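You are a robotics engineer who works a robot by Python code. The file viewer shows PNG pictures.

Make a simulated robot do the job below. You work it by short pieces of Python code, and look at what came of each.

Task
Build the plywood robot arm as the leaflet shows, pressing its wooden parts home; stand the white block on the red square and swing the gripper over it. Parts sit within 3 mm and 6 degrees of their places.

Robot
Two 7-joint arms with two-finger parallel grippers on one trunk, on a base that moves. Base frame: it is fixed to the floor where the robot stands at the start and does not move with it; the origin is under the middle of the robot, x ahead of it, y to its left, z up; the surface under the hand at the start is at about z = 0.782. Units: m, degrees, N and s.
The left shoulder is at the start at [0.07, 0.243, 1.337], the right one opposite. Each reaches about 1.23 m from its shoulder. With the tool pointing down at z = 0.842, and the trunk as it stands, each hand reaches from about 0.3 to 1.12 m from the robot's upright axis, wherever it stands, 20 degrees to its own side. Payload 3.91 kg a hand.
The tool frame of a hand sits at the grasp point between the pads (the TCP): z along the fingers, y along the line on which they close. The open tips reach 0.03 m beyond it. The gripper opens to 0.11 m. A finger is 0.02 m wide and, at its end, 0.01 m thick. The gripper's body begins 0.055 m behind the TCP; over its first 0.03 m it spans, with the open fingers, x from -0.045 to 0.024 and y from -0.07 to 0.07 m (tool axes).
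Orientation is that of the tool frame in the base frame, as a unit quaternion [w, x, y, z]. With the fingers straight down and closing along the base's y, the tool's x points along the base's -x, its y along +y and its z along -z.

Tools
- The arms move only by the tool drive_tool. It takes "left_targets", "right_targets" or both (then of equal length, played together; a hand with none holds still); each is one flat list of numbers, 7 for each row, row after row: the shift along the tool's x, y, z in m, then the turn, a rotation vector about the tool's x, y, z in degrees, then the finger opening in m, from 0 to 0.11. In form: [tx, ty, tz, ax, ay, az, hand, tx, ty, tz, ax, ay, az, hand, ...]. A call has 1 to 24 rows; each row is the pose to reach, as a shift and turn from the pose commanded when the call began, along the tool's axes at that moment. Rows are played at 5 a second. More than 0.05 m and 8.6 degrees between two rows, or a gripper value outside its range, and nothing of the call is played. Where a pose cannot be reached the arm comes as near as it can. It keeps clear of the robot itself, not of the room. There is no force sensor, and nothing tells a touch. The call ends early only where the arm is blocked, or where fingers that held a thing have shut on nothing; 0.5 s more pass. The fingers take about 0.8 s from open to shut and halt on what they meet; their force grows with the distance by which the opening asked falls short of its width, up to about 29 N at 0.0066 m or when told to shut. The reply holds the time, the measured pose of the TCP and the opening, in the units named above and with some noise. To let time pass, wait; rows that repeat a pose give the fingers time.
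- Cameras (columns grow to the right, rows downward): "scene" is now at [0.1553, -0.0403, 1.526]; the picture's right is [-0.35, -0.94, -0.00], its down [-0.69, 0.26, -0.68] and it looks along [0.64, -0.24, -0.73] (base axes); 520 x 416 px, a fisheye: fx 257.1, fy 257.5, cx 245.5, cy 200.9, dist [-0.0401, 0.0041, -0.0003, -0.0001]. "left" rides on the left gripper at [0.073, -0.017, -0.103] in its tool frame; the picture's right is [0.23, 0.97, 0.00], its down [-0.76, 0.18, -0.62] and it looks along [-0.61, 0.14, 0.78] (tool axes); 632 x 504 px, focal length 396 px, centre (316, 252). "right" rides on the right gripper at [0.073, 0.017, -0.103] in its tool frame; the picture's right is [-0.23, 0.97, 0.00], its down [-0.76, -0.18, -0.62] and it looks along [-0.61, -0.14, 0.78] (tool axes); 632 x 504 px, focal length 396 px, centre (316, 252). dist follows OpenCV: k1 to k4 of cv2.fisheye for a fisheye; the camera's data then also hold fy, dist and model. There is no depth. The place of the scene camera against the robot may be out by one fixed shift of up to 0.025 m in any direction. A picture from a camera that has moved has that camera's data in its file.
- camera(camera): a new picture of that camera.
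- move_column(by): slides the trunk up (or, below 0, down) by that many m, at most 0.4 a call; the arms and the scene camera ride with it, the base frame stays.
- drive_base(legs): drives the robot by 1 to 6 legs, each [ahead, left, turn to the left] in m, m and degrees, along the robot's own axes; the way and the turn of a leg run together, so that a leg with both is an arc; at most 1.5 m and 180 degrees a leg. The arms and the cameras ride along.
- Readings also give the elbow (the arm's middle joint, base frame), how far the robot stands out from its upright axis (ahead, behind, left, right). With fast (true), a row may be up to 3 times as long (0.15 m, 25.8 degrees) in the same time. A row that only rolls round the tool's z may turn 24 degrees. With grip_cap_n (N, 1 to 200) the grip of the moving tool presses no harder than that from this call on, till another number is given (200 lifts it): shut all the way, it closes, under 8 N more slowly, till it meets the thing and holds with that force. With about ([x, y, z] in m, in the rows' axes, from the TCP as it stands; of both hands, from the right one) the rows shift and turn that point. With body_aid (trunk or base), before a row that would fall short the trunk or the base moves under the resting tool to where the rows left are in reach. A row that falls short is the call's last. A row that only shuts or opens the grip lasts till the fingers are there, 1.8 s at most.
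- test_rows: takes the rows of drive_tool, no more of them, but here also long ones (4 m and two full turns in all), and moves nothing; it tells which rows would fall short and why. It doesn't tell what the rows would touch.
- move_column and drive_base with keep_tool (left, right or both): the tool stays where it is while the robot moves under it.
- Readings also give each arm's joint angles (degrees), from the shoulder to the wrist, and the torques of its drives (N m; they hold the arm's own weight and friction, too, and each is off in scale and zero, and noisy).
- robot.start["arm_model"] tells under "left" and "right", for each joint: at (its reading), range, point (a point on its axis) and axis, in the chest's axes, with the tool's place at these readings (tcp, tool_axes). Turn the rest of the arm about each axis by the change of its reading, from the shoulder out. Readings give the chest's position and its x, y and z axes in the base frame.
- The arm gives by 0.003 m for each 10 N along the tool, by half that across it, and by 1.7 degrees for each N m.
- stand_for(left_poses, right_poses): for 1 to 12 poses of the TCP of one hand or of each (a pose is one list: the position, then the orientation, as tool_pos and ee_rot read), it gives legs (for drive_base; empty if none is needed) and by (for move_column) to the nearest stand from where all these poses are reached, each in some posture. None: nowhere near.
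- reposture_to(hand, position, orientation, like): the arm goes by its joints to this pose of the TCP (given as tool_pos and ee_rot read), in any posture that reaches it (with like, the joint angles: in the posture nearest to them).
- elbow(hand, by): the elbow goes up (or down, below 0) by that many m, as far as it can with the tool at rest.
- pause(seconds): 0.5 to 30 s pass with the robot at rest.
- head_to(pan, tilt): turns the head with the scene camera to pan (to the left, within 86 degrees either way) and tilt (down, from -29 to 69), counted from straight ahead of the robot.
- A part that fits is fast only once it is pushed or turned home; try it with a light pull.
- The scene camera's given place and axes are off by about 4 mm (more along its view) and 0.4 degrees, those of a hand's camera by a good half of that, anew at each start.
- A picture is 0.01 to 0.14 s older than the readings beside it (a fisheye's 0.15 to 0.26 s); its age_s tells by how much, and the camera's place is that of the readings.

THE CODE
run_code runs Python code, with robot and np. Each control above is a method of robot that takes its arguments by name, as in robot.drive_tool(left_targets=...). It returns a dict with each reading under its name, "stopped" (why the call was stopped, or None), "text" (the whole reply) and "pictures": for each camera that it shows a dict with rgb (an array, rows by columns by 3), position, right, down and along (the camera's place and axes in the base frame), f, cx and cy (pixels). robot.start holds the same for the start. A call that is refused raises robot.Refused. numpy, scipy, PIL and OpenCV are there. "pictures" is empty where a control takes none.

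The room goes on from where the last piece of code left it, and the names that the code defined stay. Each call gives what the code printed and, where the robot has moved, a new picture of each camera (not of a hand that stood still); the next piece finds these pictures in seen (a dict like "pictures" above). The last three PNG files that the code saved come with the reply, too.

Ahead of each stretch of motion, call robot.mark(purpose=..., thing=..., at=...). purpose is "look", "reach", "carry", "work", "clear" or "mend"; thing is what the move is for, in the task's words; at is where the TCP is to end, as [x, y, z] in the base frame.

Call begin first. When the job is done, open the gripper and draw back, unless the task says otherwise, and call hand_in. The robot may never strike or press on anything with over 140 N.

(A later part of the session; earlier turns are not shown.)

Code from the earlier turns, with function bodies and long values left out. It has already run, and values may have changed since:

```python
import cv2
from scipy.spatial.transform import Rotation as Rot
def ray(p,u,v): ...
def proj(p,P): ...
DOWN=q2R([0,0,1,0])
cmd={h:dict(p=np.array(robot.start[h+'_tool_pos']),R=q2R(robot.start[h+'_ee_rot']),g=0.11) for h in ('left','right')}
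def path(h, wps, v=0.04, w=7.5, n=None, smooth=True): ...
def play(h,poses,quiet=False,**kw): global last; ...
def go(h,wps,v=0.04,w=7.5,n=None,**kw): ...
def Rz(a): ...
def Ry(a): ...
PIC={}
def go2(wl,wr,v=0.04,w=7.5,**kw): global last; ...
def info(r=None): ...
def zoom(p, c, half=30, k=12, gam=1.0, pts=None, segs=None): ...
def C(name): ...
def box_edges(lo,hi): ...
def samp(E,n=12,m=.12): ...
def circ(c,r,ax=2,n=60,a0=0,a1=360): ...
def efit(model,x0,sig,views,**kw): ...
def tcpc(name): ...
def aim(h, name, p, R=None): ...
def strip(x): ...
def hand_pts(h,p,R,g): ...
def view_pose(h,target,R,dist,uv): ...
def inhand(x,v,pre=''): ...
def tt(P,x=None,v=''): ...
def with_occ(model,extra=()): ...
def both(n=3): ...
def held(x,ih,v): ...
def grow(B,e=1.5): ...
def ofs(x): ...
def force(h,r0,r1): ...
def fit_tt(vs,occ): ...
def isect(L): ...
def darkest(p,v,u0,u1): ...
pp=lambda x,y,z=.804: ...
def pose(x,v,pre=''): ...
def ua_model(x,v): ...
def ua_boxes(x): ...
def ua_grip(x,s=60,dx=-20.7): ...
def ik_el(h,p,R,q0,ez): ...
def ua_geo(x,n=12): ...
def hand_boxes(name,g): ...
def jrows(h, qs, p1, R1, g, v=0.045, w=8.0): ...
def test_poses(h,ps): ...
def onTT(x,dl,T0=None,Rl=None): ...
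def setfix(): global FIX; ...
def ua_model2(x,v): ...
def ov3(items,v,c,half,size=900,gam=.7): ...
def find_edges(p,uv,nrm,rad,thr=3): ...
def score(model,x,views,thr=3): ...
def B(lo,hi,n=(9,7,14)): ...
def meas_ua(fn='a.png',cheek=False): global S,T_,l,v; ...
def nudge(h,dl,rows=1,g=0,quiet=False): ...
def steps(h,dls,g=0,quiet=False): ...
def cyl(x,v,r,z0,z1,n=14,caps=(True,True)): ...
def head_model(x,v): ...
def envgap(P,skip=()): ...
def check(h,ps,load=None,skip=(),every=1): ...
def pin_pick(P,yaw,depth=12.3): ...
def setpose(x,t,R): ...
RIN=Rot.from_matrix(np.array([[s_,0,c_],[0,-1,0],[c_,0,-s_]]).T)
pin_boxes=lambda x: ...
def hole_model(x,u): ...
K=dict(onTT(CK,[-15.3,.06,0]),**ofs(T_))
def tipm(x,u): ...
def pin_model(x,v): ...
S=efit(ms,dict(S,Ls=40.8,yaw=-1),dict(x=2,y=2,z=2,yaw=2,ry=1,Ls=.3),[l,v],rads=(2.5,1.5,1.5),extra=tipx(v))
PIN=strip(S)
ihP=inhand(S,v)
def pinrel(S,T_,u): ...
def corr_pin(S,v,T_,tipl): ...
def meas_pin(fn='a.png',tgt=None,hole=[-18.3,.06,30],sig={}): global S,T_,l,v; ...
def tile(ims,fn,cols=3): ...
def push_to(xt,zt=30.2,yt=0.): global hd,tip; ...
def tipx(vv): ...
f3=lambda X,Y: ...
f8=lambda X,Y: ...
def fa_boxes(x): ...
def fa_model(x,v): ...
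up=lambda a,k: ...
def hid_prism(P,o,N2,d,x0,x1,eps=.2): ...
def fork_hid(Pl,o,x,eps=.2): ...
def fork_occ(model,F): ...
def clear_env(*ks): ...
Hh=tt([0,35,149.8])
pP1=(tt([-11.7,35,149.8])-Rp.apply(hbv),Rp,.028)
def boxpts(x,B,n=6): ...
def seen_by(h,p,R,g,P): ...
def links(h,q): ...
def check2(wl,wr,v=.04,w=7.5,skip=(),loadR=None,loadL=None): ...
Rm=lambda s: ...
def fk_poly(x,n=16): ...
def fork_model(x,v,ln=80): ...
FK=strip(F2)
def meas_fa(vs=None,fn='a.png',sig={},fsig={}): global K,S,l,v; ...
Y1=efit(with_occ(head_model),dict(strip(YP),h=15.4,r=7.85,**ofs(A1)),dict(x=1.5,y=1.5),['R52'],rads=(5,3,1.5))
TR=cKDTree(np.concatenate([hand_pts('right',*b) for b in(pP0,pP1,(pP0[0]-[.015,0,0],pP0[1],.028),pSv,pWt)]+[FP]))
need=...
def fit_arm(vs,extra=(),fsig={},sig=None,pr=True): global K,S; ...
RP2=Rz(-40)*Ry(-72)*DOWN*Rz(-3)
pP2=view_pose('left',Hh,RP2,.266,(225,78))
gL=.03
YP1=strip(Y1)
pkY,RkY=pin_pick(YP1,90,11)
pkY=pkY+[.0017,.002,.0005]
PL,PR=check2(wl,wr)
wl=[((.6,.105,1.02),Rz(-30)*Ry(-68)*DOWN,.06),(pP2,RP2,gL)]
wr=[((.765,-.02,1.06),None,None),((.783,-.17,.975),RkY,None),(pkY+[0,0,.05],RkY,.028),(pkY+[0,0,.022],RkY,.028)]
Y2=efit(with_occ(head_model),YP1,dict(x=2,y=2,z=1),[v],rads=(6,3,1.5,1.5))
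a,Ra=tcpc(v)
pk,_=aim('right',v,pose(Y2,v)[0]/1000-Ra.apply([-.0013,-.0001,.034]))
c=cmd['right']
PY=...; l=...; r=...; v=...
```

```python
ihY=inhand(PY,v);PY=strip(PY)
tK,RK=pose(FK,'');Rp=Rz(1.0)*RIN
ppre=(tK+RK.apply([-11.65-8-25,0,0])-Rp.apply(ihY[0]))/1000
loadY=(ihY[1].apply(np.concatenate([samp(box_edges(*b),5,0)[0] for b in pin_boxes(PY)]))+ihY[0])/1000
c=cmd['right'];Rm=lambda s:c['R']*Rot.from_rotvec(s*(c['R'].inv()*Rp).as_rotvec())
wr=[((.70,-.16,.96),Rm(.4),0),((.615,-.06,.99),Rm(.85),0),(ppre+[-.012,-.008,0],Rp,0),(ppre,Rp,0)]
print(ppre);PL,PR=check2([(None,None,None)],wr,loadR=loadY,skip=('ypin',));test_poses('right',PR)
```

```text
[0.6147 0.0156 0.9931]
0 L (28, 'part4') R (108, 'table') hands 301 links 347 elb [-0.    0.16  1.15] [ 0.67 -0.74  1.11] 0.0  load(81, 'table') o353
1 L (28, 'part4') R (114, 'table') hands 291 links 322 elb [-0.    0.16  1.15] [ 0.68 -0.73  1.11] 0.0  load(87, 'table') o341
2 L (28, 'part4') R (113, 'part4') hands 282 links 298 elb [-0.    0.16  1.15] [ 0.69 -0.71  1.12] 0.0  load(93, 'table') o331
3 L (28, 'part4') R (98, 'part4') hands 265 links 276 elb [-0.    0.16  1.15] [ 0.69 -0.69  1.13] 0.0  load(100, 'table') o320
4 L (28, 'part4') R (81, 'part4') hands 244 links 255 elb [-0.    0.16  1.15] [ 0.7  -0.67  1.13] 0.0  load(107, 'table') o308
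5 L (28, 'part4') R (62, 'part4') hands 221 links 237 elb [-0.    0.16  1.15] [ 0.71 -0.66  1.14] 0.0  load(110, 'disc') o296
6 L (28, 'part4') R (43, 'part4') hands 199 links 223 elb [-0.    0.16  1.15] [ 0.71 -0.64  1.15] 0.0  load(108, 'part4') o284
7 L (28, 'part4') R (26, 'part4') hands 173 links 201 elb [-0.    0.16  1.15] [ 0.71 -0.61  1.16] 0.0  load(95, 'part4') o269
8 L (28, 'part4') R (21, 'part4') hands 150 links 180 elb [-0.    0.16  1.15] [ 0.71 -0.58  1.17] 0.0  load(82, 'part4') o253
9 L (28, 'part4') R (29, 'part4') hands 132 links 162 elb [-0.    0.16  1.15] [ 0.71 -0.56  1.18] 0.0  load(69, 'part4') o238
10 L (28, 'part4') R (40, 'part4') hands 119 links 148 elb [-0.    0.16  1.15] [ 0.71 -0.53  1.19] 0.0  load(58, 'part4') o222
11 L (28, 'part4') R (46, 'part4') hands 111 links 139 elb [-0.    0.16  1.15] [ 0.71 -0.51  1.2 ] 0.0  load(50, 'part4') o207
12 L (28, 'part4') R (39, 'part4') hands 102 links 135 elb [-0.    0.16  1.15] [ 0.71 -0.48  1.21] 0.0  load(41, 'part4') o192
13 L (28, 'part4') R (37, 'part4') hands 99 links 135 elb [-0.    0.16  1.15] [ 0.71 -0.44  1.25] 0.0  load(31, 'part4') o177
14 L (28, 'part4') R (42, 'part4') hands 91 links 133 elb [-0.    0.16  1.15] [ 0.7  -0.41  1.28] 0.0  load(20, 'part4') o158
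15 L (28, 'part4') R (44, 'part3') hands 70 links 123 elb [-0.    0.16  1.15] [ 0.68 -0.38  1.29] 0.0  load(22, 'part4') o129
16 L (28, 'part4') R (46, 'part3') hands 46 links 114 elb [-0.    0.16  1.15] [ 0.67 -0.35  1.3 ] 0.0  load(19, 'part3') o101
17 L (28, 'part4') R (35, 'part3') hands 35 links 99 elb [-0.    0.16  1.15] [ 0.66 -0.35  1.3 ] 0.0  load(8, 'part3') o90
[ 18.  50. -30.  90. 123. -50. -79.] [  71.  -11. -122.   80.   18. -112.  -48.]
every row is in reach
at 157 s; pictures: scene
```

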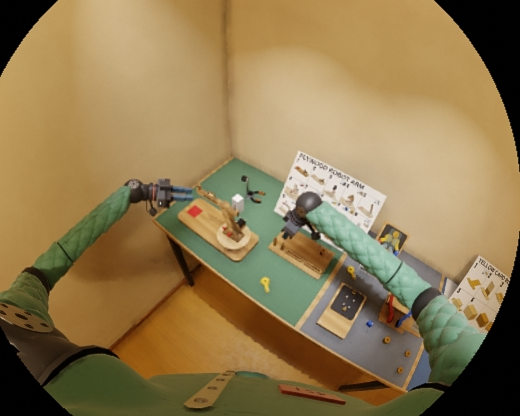

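```python
wr=[((.685,-.18,.96),Rm(.4),0),((.605,-.07,.99),Rm(.85),0),(ppre+[-.014,-.008,0],Rp,0),(ppre,Rp,0)]
ps=path('right',wr,w=8.2);check('right',ps,loadY,skip=('ypin',));r=play('right',ps);clear_env('ypin');rA=r;info()
def meas_yp(vs=None,fn='a.png',sig={}):
    global S,l,v
    vs=vs or both(4);l,v=vs;S0_=held(PY,ihY,v)
    m=fit_arm(vs,[(*pose(S0_,''),grow(pin_boxes(S0_),2))],pr=False);print('yaw',round(K['yaw'],2),{k:round(float(a),2) for k,a in ofs(K).items()})
    for k in 'xyz': S0_[k]-=K['o'+k+v]
    ms=fork_occ(with_occ(pin_model),K)
    S=efit(ms,dict(S0_,**ofs(K)),dict(x=2,y=2,z=2,yaw=.5,ry=.7,**sig),vs,rads=(3,1.5,1.2),thr=1.5,pr=bool(sig))
    tip,hd=pinrel(S,K,v);print('tip',tip.round(2),'head base',hd.round(2),score(ms,S,vs,1.5),'in hand',inhand(S,v)[0].round(2))
    hp=lambda u:proj(C(u),tt([-16,0,0],K,u))[0]
    tile([ov3([(ms,S),(m,K)],l,hp(l),30,900),ov3([(ms,S),(m,K)],v,hp(v),45,900)],fn);tile([zoom(PIC[l],hp(l),18,25,.8),zoom(PIC[v],hp(v),18,25,.8)],'b.png');return tip,hd
meas_yp(sig=dict(Ls=1))
```

```text
17 rows: (108, 'table') o302 load(81, 'table') o353 | (114, 'table') o295 load(87, 'table') o343 | (117, 'part4') o286 load(94, 'table') o334 | (103, 'part4') o269 load(101, 'table') o325 | (84, 'part4') o247 load(109, 'table') o314 | (65, 'part4') o226 load(118, 'table') o304 | (50, 'part4') o202 load(121, 'part4') o292 | (36, 'part4') o176 load(106, 'part4') o275 | (44, 'part4') o156 load(92, 'part4') o257 | (53, 'part4') o140 load(80, 'part4') o240 | (57, 'part4') o127 load(69, 'part4') o223 | (49, 'part4') o117 load(59, 'part4') o206 | (46, 'part4') o112 load(47, 'part4') o189 | (49, 'part4') o103 load(33, 'part4') o169 | (48, 'part3') o75 load(27, 'part4') o134 | (49, 'part3') o45 load(22, 'part3') o100 | (35, 'part3') o35 load(8, 'part3')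 o91
right t 161.8 pos [0.6138 0.0146 0.9923] err mm [-0.9 -1.  -0.8] rot err [0.15 0.21 0.13] grip 0.0142 stop None
left [17.1, 51.4, -29.7, 92.4, 123.5, -48.3, -78.4] elbow [-0.0124, 0.1524, 1.157]
right [74.3, -12.1, -124.8, 81.3, 23.1, -112.0, -44.4] elbow [0.6667, -0.3366, 1.3249]
views L65 R65 tcp by camera [0.6193 0.1478 1.0252] [0.6119 0.0151 0.992 ]
arm score [0.81, 0.8]
yaw 1.23 {'oxL65': 2.08, 'oyL65': -2.16, 'ozL65': 0.4, 'oxR65': -0.25, 'oyR65': -0.2, 'ozR65': -0.83}
x=646.44(0.22) y=15.78(0.07) z=982.62(0.15) yaw=0.64(0.24) ry=-2.61(0.46) Ls=24.46(0.29)
{'L65': (36, 0.51), 'R65': (84, 0.18)}
tip [-22.27  -0.18   0.38] head base [-46.7    0.08  -0.72] [0.31, 0.79] in hand [-0.86  0.19 35.74]
at 162 s; pictures: scene, right, a.png, b.png
```

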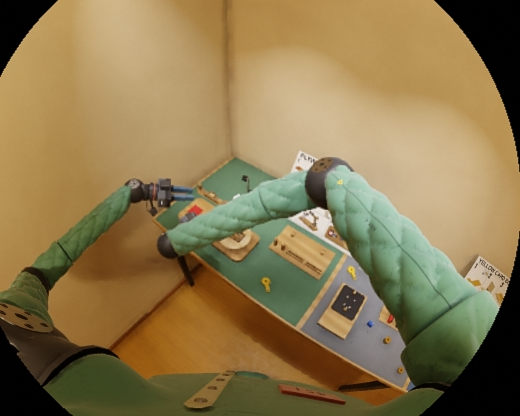

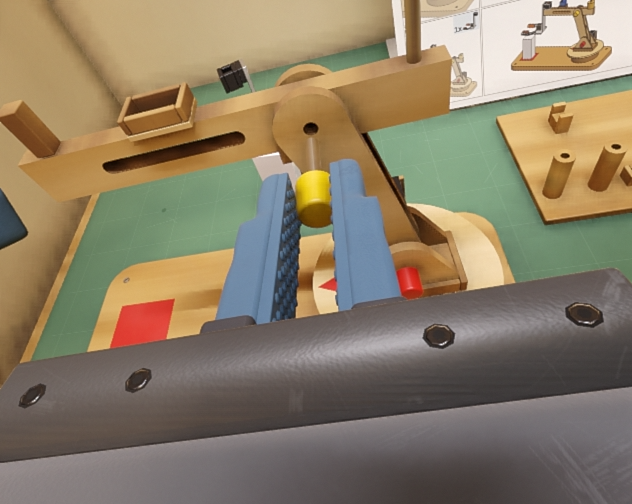

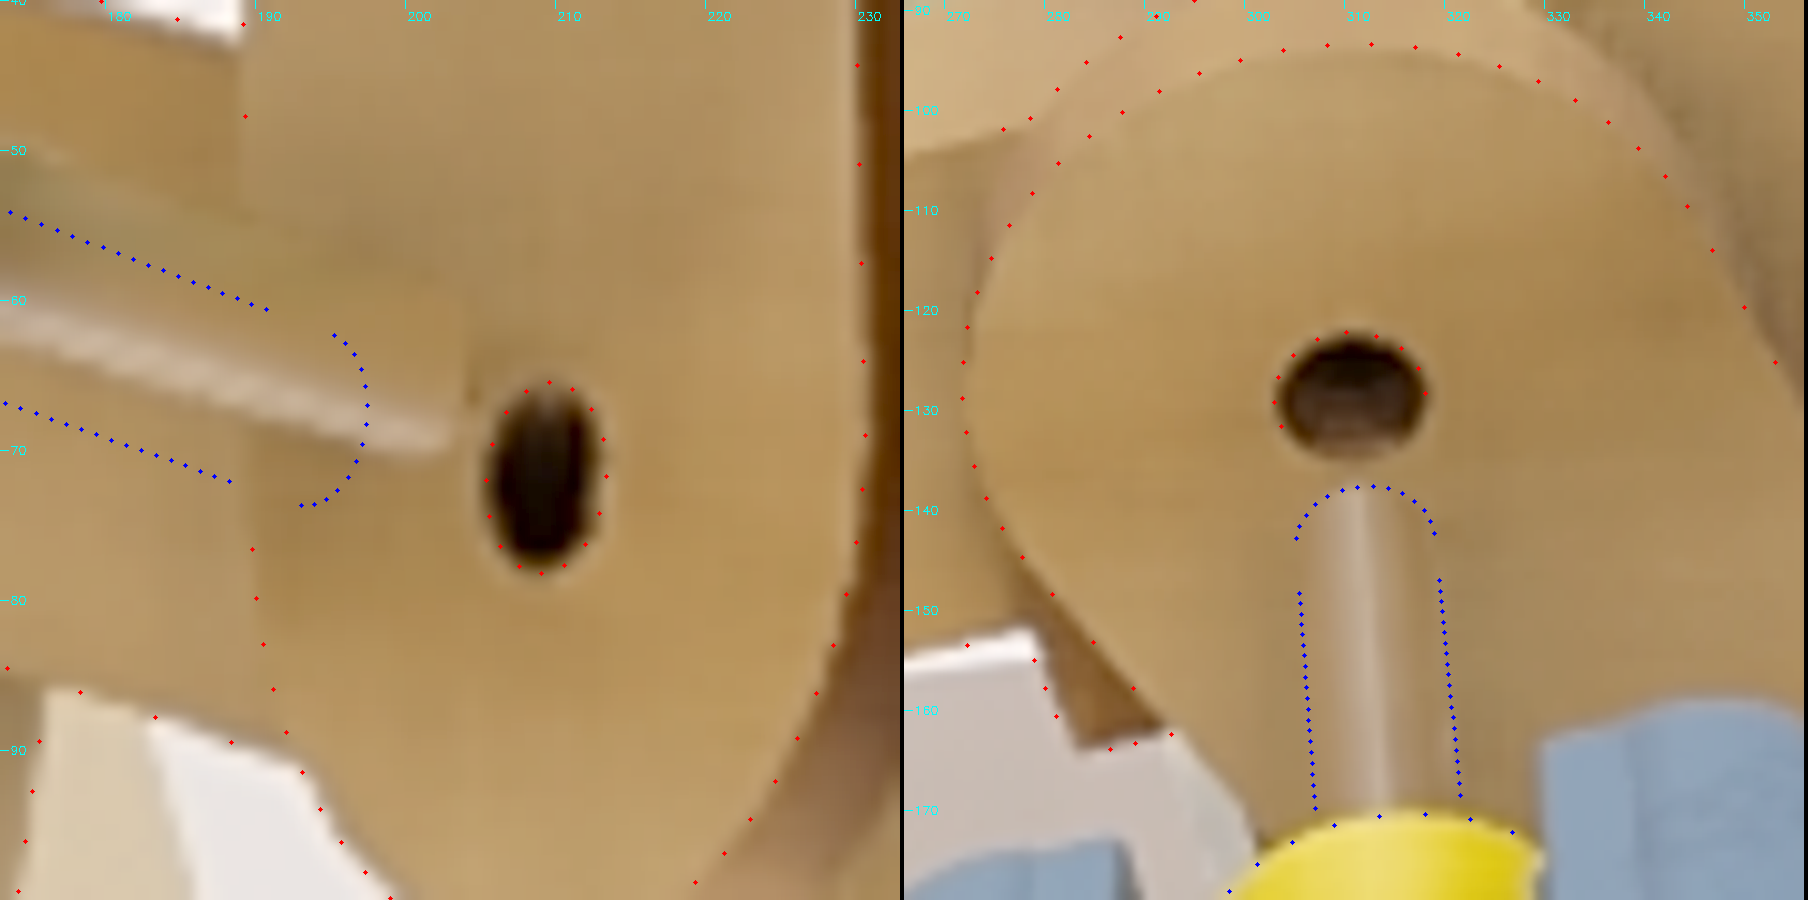

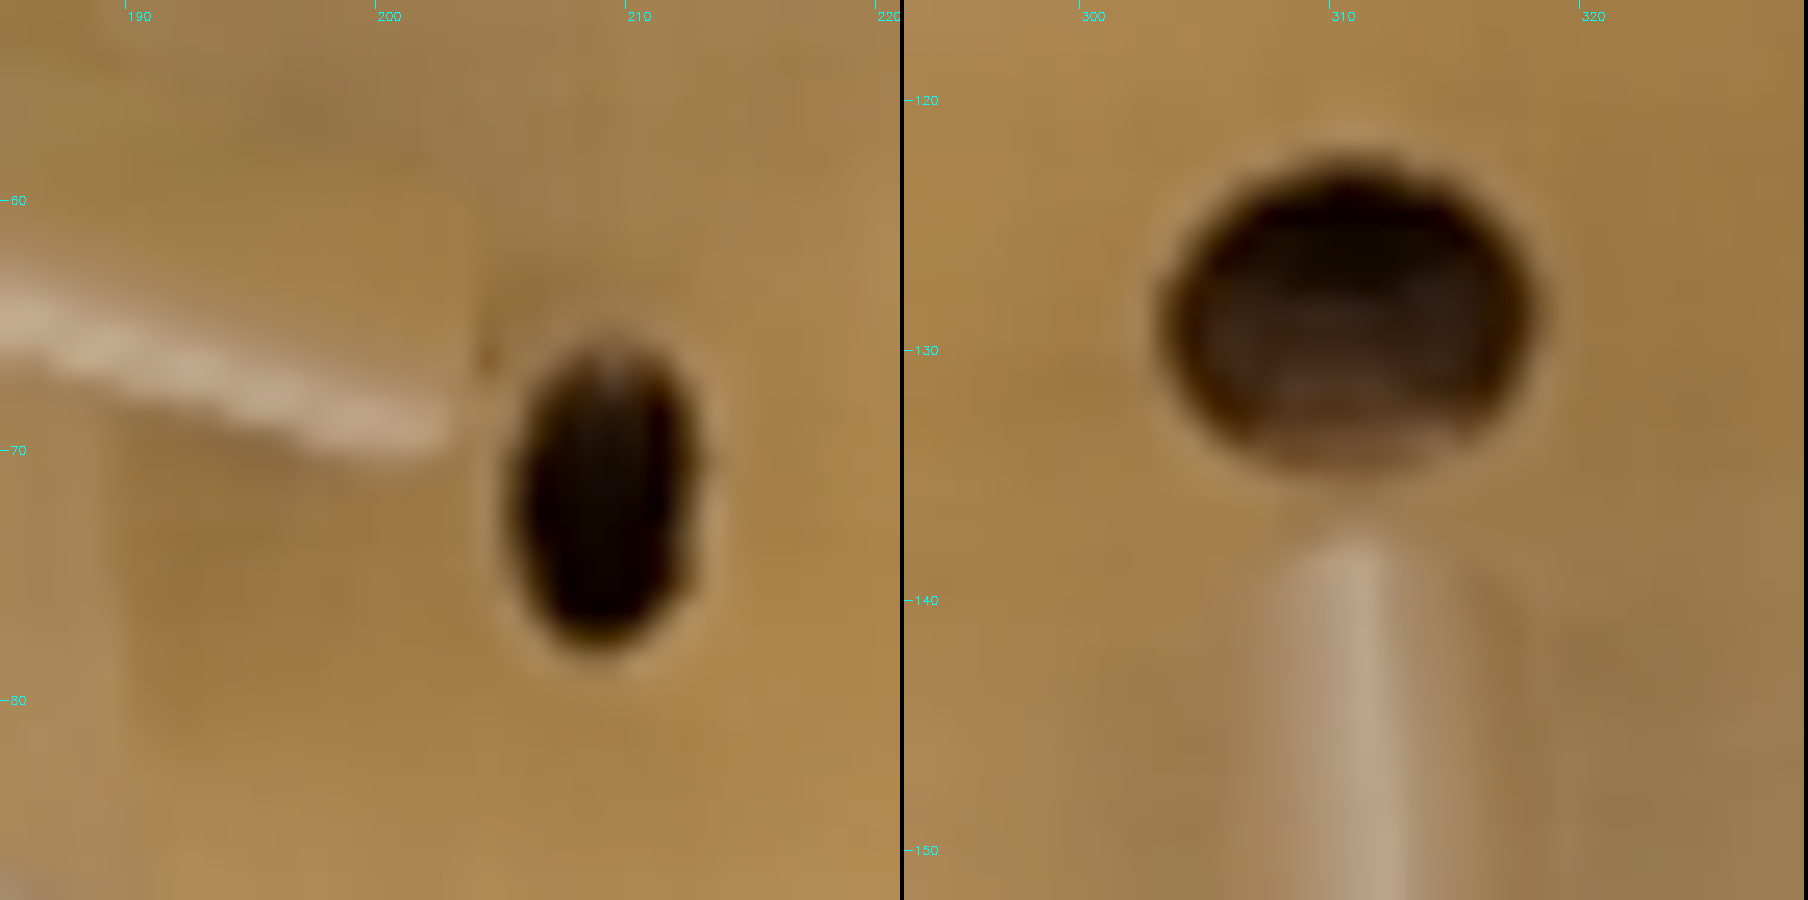

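```python
def stretch(p,c,half,k,lo=None):
    x0,y0=int(c[0]-half),int(c[1]-half);a=p['rgb'].astype(float);sub=a[max(y0,0):y0+2*half,x0:x0+2*half].reshape(-1,3);md=np.median(sub,0)
    lab=a-md;L_=lab.mean(2,keepdims=True);b=np.clip(128+L_*3+(lab-L_)*8,0,255).astype(np.uint8);return zoom(dict(rgb=b),c,half,k)
tile([zoom(PIC[l],(175,60),45,10,.8),stretch(PIC[l],(185,62),30,15)],'a.png')
tile([ov3([(with_occ(pin_model),S)],l,(175,60),45,900),PIC[l]['rgb']],'b.png')
```

```text
at 162 s; pictures: a.png, b.png
```

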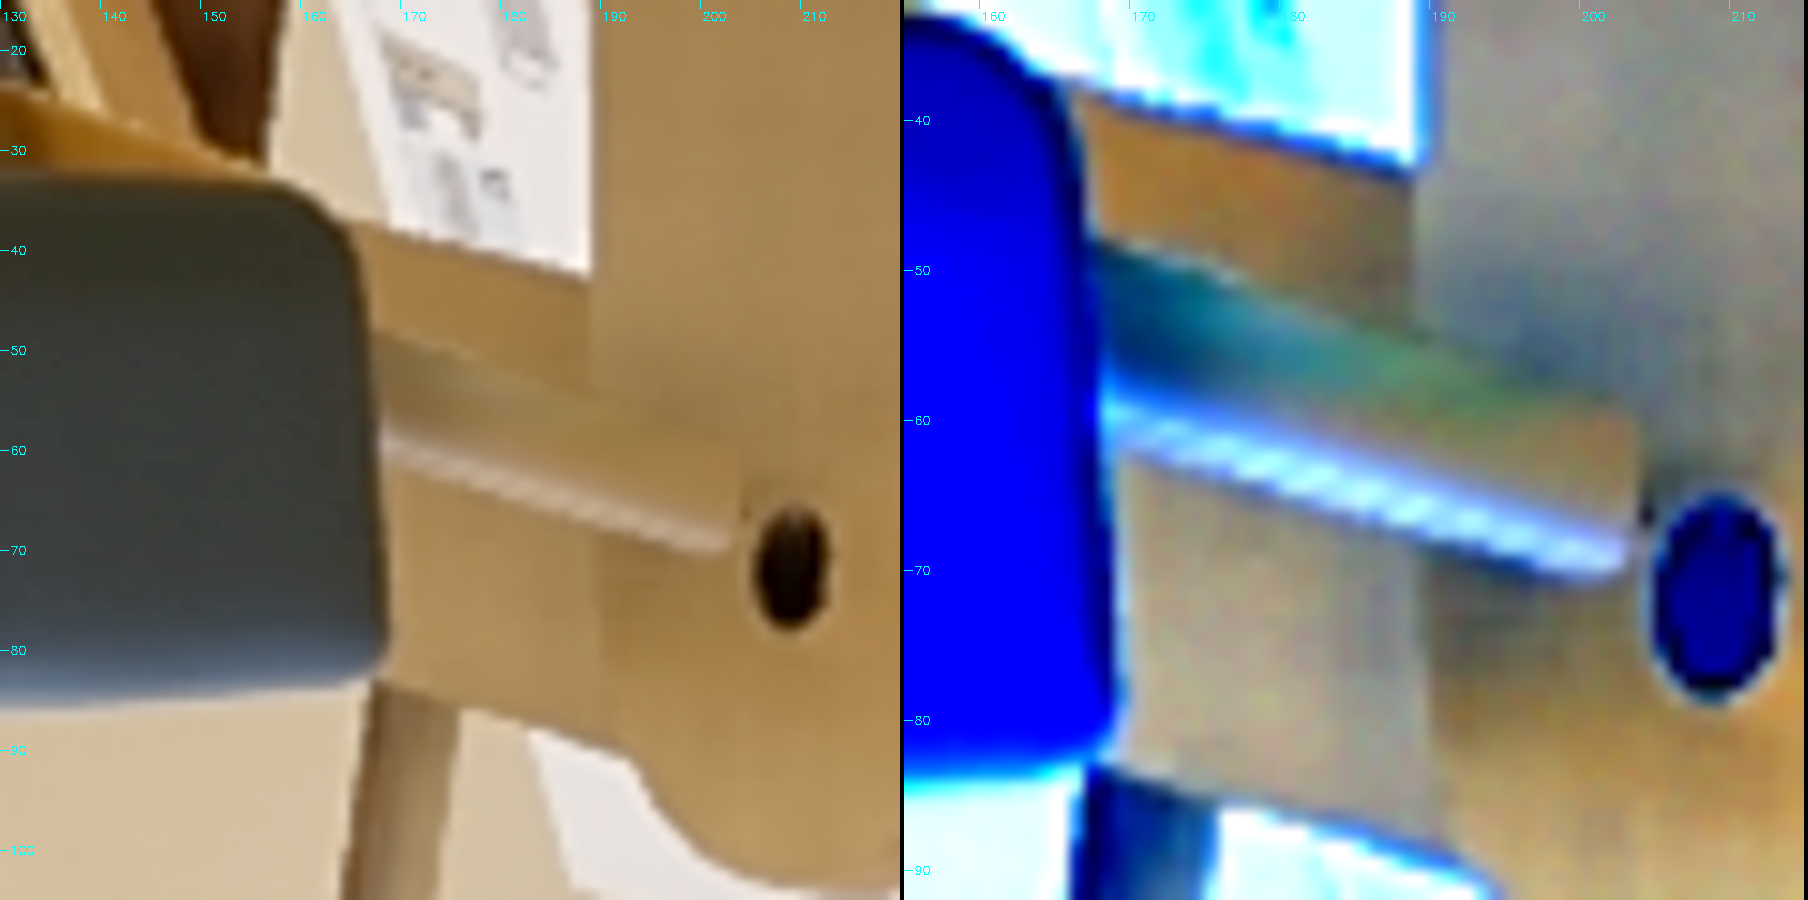

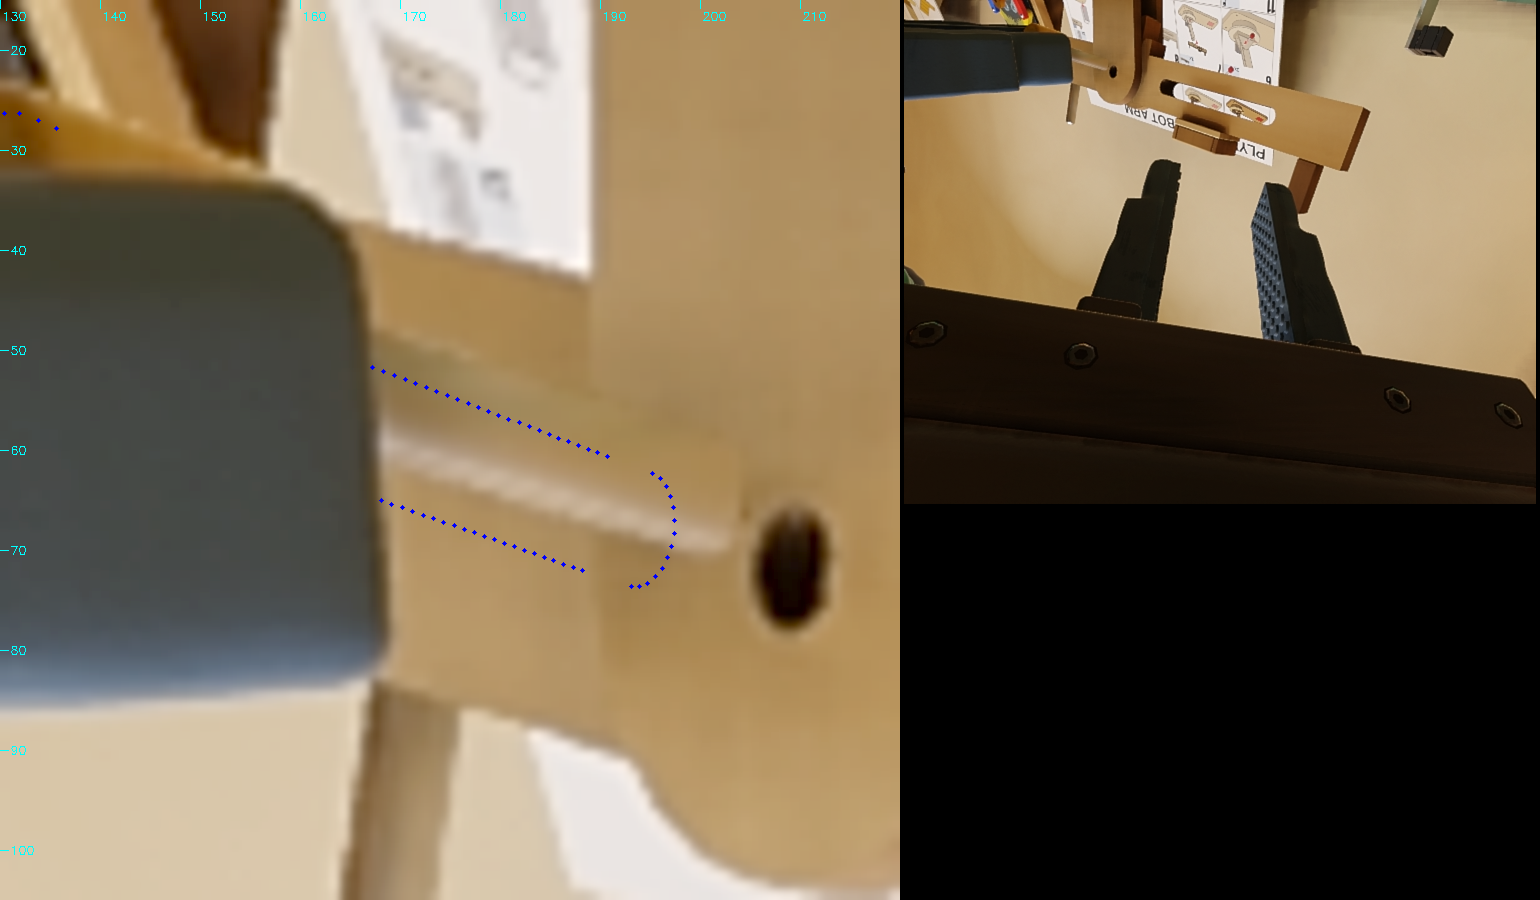

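```python
def pin_pts(side,rim):
    def ex(y):
        out=[]
        for u,uv in side:
            t,R=pose(y,u);o,d=ray(C(u),*uv);n=np.cross(d,R.apply([0,0,1]));n/=np.linalg.norm(n);out.append((abs((t-o*1000)@n)-y['rs'])/.15)
        for u,uv in rim:
            t,R=pose(y,u);P=circ([0,0,-y['Ls']],y['rs'],2,360)[0];q=proj(C(u),(R.apply(P)+t)/1000);ax=np.diff(proj(C(u),(R.apply([[0,0,0],[0,0,-y['Ls']]])+t)/1000),axis=0)[0];ax/=np.linalg.norm(ax)
            out.append(((q@ax).max()-np.array(uv)@ax)/.2)
        return out
    return ex
ex=pin_pts([(l,q) for q in((168,47.9),(178,51.3),(190,55.3),(201,59.2),(169,61.7),(180,65),(190,68),(199,70.6))],[(l,(203.8,66.5)),(v,(312,137))])
ms=fork_occ(with_occ(pin_model),K);S0_=held(dict(PY,Ls=28),(np.array([-1.3,0,34]),ihY[1]),v)
for k in 'xyz': S0_[k]-=K['o'+k+v]
print(pinrel(dict(S0_,**ofs(K)),K,v),S0_['ry'],S0_['yaw'])
S=efit(ms,dict(S0_,**ofs(K)),dict(x=2,y=2,z=2,yaw=.5,ry=2,Ls=3),[v],rads=(3,1.5,1.2),thr=1.5,extra=ex);print(np.round(ex(S),1));print(pinrel(S,K,v),inhand(S,v)[0])
def ovs(items,u,c,half,k):
    a=stretch(PIC[u],c,half,k);x0,y0=int(c[0]-half),int(c[1]-half)
    for (m_,x),col in zip(items,[(255,0,255),(255,0,0)]):
        P,T,vis=m_(x,u)
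        for q in proj(C(u),P[vis]/1000): cv2.circle(a,(int((q[0]-x0)*k),int((q[1]-y0)*k)),2,col,-1)
    return a
tile([ovs([(ms,S)],l,(185,62),30,15),ov3([(ms,S)],v,(312,175),56,900)],'a.png')
```

```text
(array([-20.5158,   0.1431,   0.4016]), array([-48.4944,   0.2657,  -0.6861])) -2.269876808529637 0.9792468293358273
x=646.35(0.28) y=16.05(0.11) z=981.17(0.12) yaw=1.00(0.30) ry=-0.25(0.36) Ls=28.08(0.32)
{'R65': (65, 0.42)}
[ 0.7  0.5  0.6 -0.1  0.8  0.7  0.6  0.1 -0.3 -0. ]
(array([-18.6966,   0.2384,  -2.061 ]), array([-46.7809,   0.3534,  -2.1602])) [-2.2721 -0.0873 36.0406]
at 162 s; pictures: a.png
```

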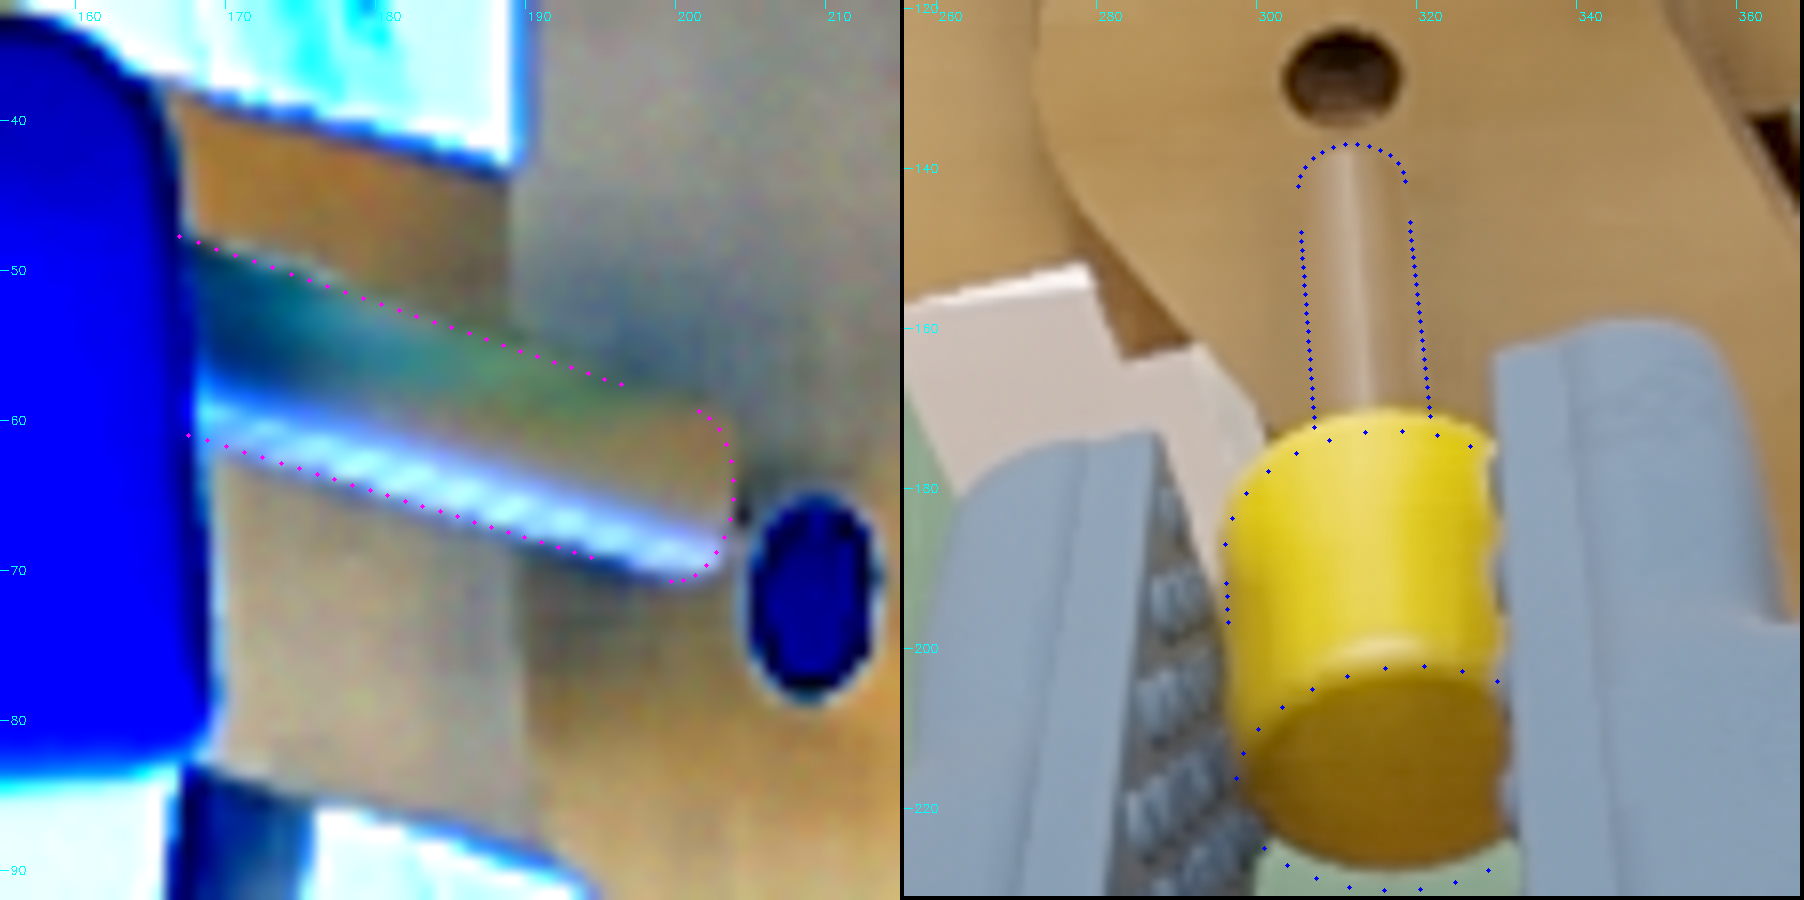

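```python
best=None
for dx in(1,2):
    S1=efit(ms,dict(S,x=S['x']+dx,Ls=S['Ls']-dx),dict(x=2,y=2,z=2,yaw=.5,ry=2,Ls=3),[v],rads=(3,1.5,1.2),thr=1.5,extra=ex);print(pinrel(S1,K,v),inhand(S1,v)[0],score(ms,S1,[v]))
S=S1;PY=strip(S);ihY=inhand(S,v)
tile([ovs([(ms,S)],l,(185,62),30,15),ov3([(ms,S)],v,(312,175),56,900)],'a.png')
m=fit_arm((l,v),[(*pose(S,v),grow(pin_boxes(S),2))]);tile([ov3([(m,K)],v,(230,130),230,1840)[300:1300]],'b.png')
```

```text
x=647.65(0.21) y=16.13(0.09) z=981.22(0.12) yaw=0.81(0.27) ry=-0.10(0.36) Ls=26.81(0.25)
{'R65': (75, 0.35)}
(array([-18.6749,   0.2063,  -2.087 ]), array([-45.486 ,   0.4031,  -2.1127])) [-1.8861 -0.1403 37.2775] [0.69]
x=647.67(0.21) y=16.13(0.09) z=981.21(0.12) yaw=0.81(0.27) ry=-0.12(0.36) Ls=26.79(0.25)
{'R65': (75, 0.34)}
(array([-18.678 ,   0.2073,  -2.0838]), array([-45.4645,   0.4055,  -2.1199])) [-1.8874 -0.1427 37.3001] [0.67]
yaw=1.23(0.06) rx=0.08(0.03) oxL65=2.08(0.15) oyL65=-2.16(0.14) ozL65=0.40(0.05) oxR65=-0.25(0.12) oyR65=-0.20(0.05) ozR65=-0.83(0.07)
{'L65': (265, 0.2), 'R65': (396, 0.31)}
arm score [0.81, 0.8]
at 162 s; pictures: a.png, b.png
```

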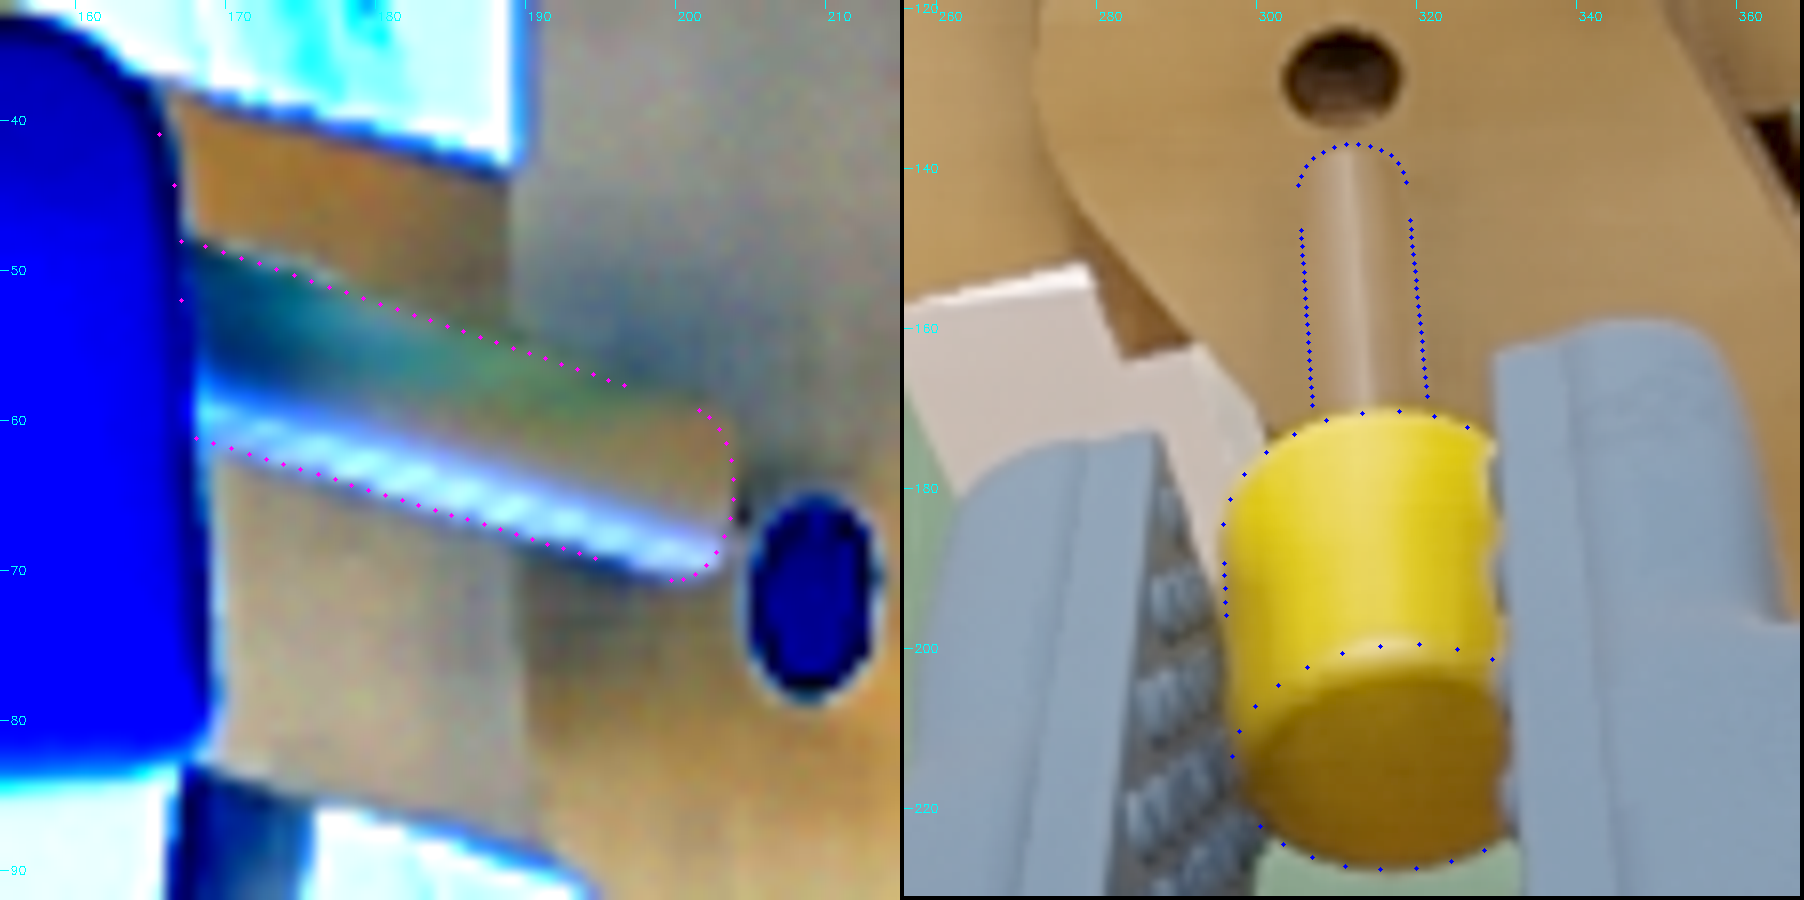

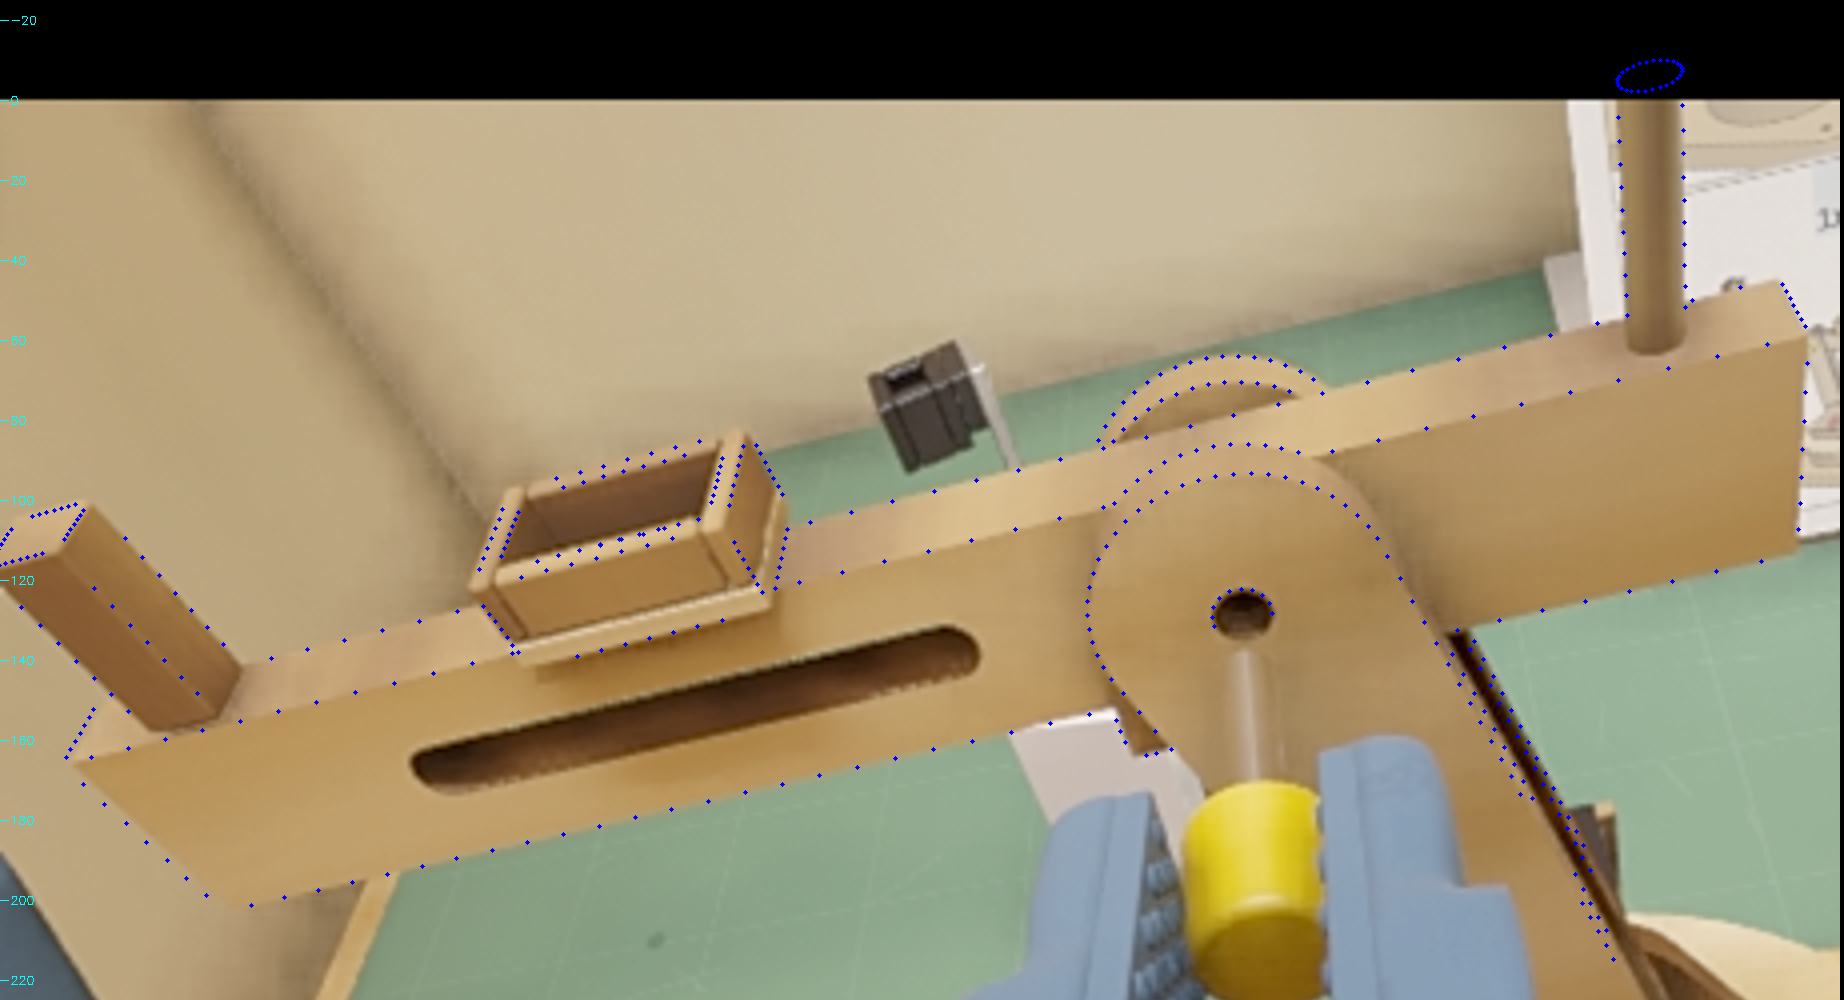

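```python
OV=[K['o'+k+v] for k in 'xyz'];OL=[K['o'+k+l] for k in 'xyz']
p,R=corr_pin(S,v,K,[-13.3,0,-.1]);print((p-cmd['right']['p'])*1000,(R*cmd['right']['R'].inv()).as_rotvec(degrees=True))
r=go('right',[(p,R,0)],n=2);rA=r
def meas_yp(vs=None):
    global S,l,v
    vs=vs or both(6);l,v=vs;S0_=held(PY,ihY,v)
    m=fit_arm(vs,[(*pose(S0_,''),grow(pin_boxes(S0_),1.2))],pr=False);print('yaw',round(K['yaw'],2),{k:round(float(a),2) for k,a in ofs(K).items()})
    for k in 'xyz': S0_[k]-=K['o'+k+v]
    ms=fork_occ(with_occ(pin_model),K);S0_.update(ofs(K));print('by grip',pinrel(S0_,K,v)[0].round(2))
    S=efit(ms,S0_,dict(x=.5,y=.3,z=.5),vs,rads=(1.5,1.2),thr=.7,pr=False)
    tip,hd=pinrel(S,K,v);print('tip',tip.round(2),'head base',hd.round(2),score(ms,S,vs,.7),'in hand',inhand(S,v)[0].round(2))
    hp=lambda u:proj(C(u),tt([-16,0,0],K,u))[0]
    tile([ovs([(ms,S),(m,K)],l,hp(l)-[8,3],30,15),ov3([(ms,S),(m,K)],v,hp(v),22,900)],'a.png');return tip,hd
meas_yp()
```

```text
[ 5.4053 -0.5536  2.0714] [-0.002   0.0766  0.4232]
right t 162.5 pos [0.6202 0.0152 0.995 ] err mm [ 0.1  0.2 -0.1] rot err [0.05 0.13 0.21] grip 0.0142 stop None
views L66 R66 tcp by camera [0.6193 0.1479 1.0252] [0.6195 0.0148 0.9925]
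arm score [0.77, 0.77]
yaw 1.12 {'oxL66': 2.25, 'oyL66': -2.19, 'ozL66': 0.42, 'oxR66': 0.9, 'oyR66': -0.61, 'ozR66': -2.45}
by grip [-12.24   0.59  -0.06]
tip [-11.98   0.61  -0.32] head base [-38.77   0.56  -0.28] [0.94, 0.84] in hand [-2.06 -0.16 37.62]
at 163 s; pictures: scene, right, a.png
```

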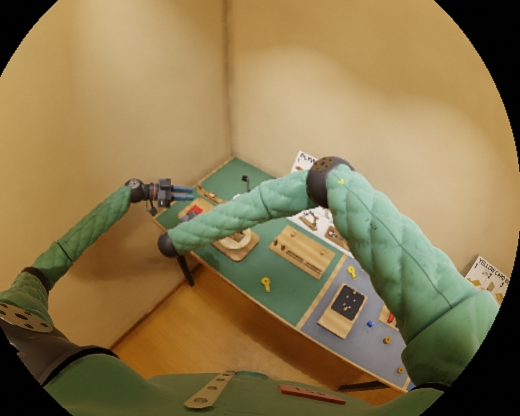

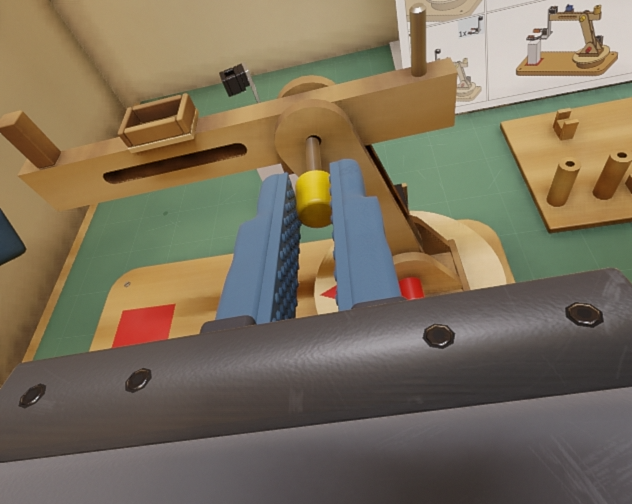

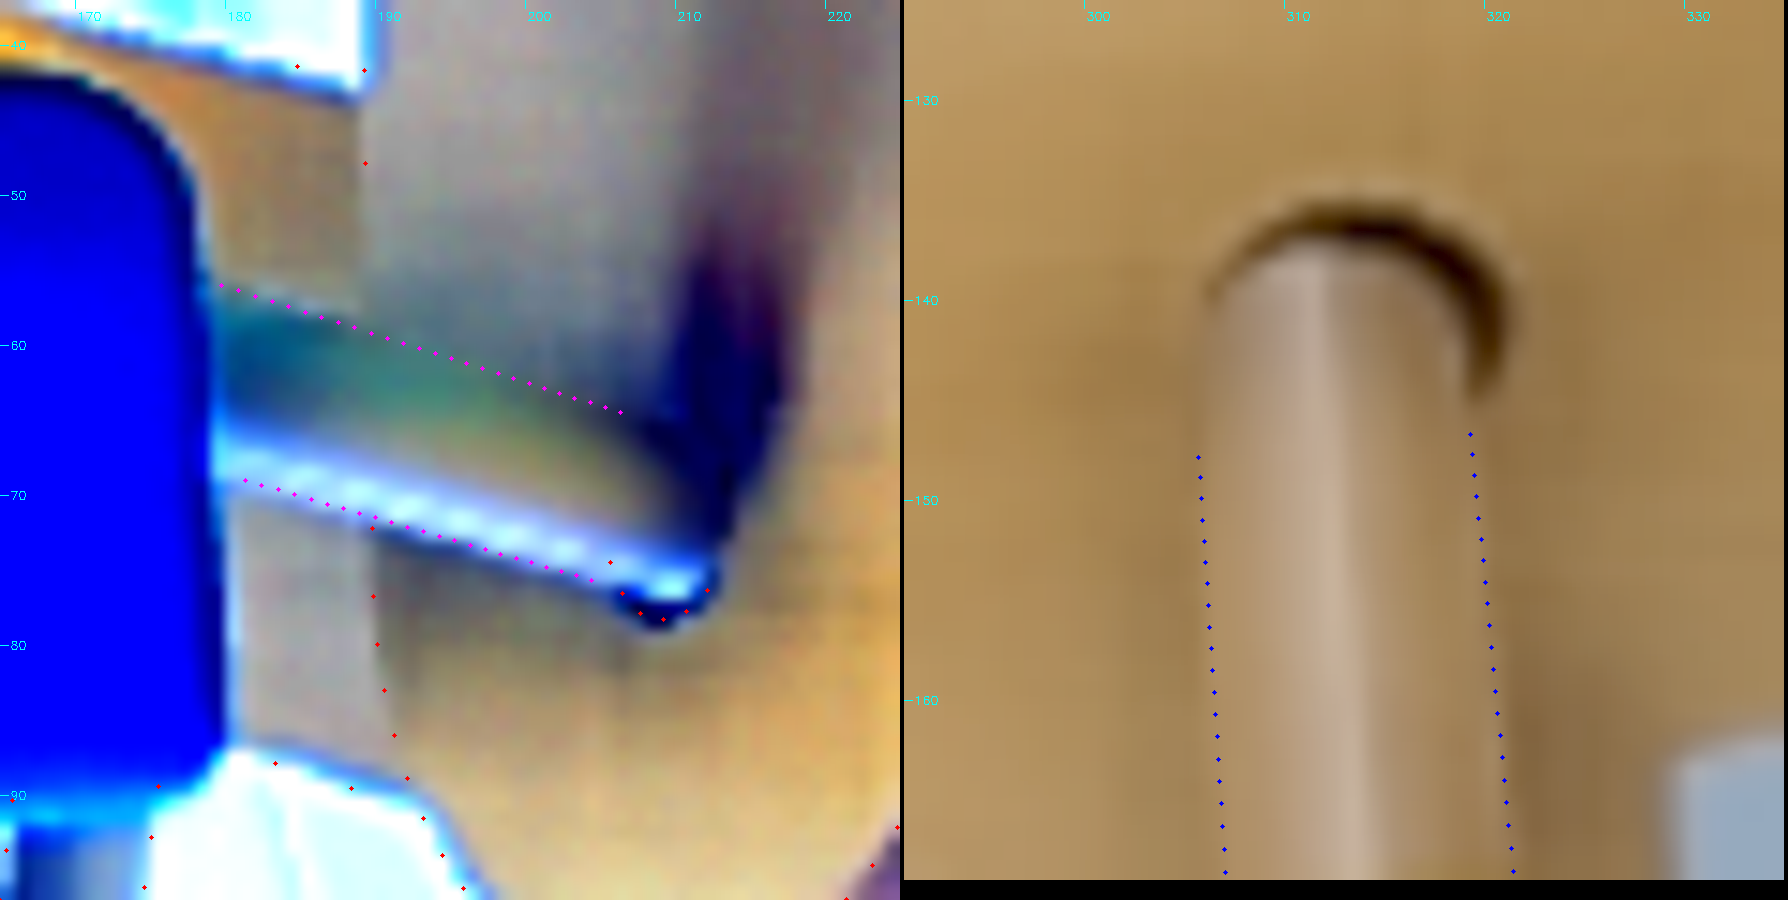

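```python
r=nudge('right',[-.15,-.45,.25]);force('right',rA,r)
meas_yp()
```

```text
right t 163.2 pos [0.6189 0.0146 0.9944] err mm [-1.  0. -1.] rot err [0.05 0.13 0.21] grip 0.0142 stop None
dtorque [ 1.07  0.58  0.45  0.73  0.33 -0.16  0.03] push N [-0.9 -1.6  0.1]
views L67 R67 tcp by camera [0.6192 0.148  1.0253] [0.6176 0.0135 0.9927]
arm score [0.81, 0.76]
yaw 1.21 {'oxL67': 2.19, 'oyL67': -2.07, 'ozL67': 0.48, 'oxR67': -0.33, 'oyR67': -1.44, 'ozR67': -2.26}
by grip [-12.99   0.22   0.04]
tip [-12.79   0.26  -0.25] head base [-39.58   0.23  -0.26] [0.83, 0.86] in hand [-2.11 -0.18 37.56]
at 163 s; pictures: scene, a.png
```

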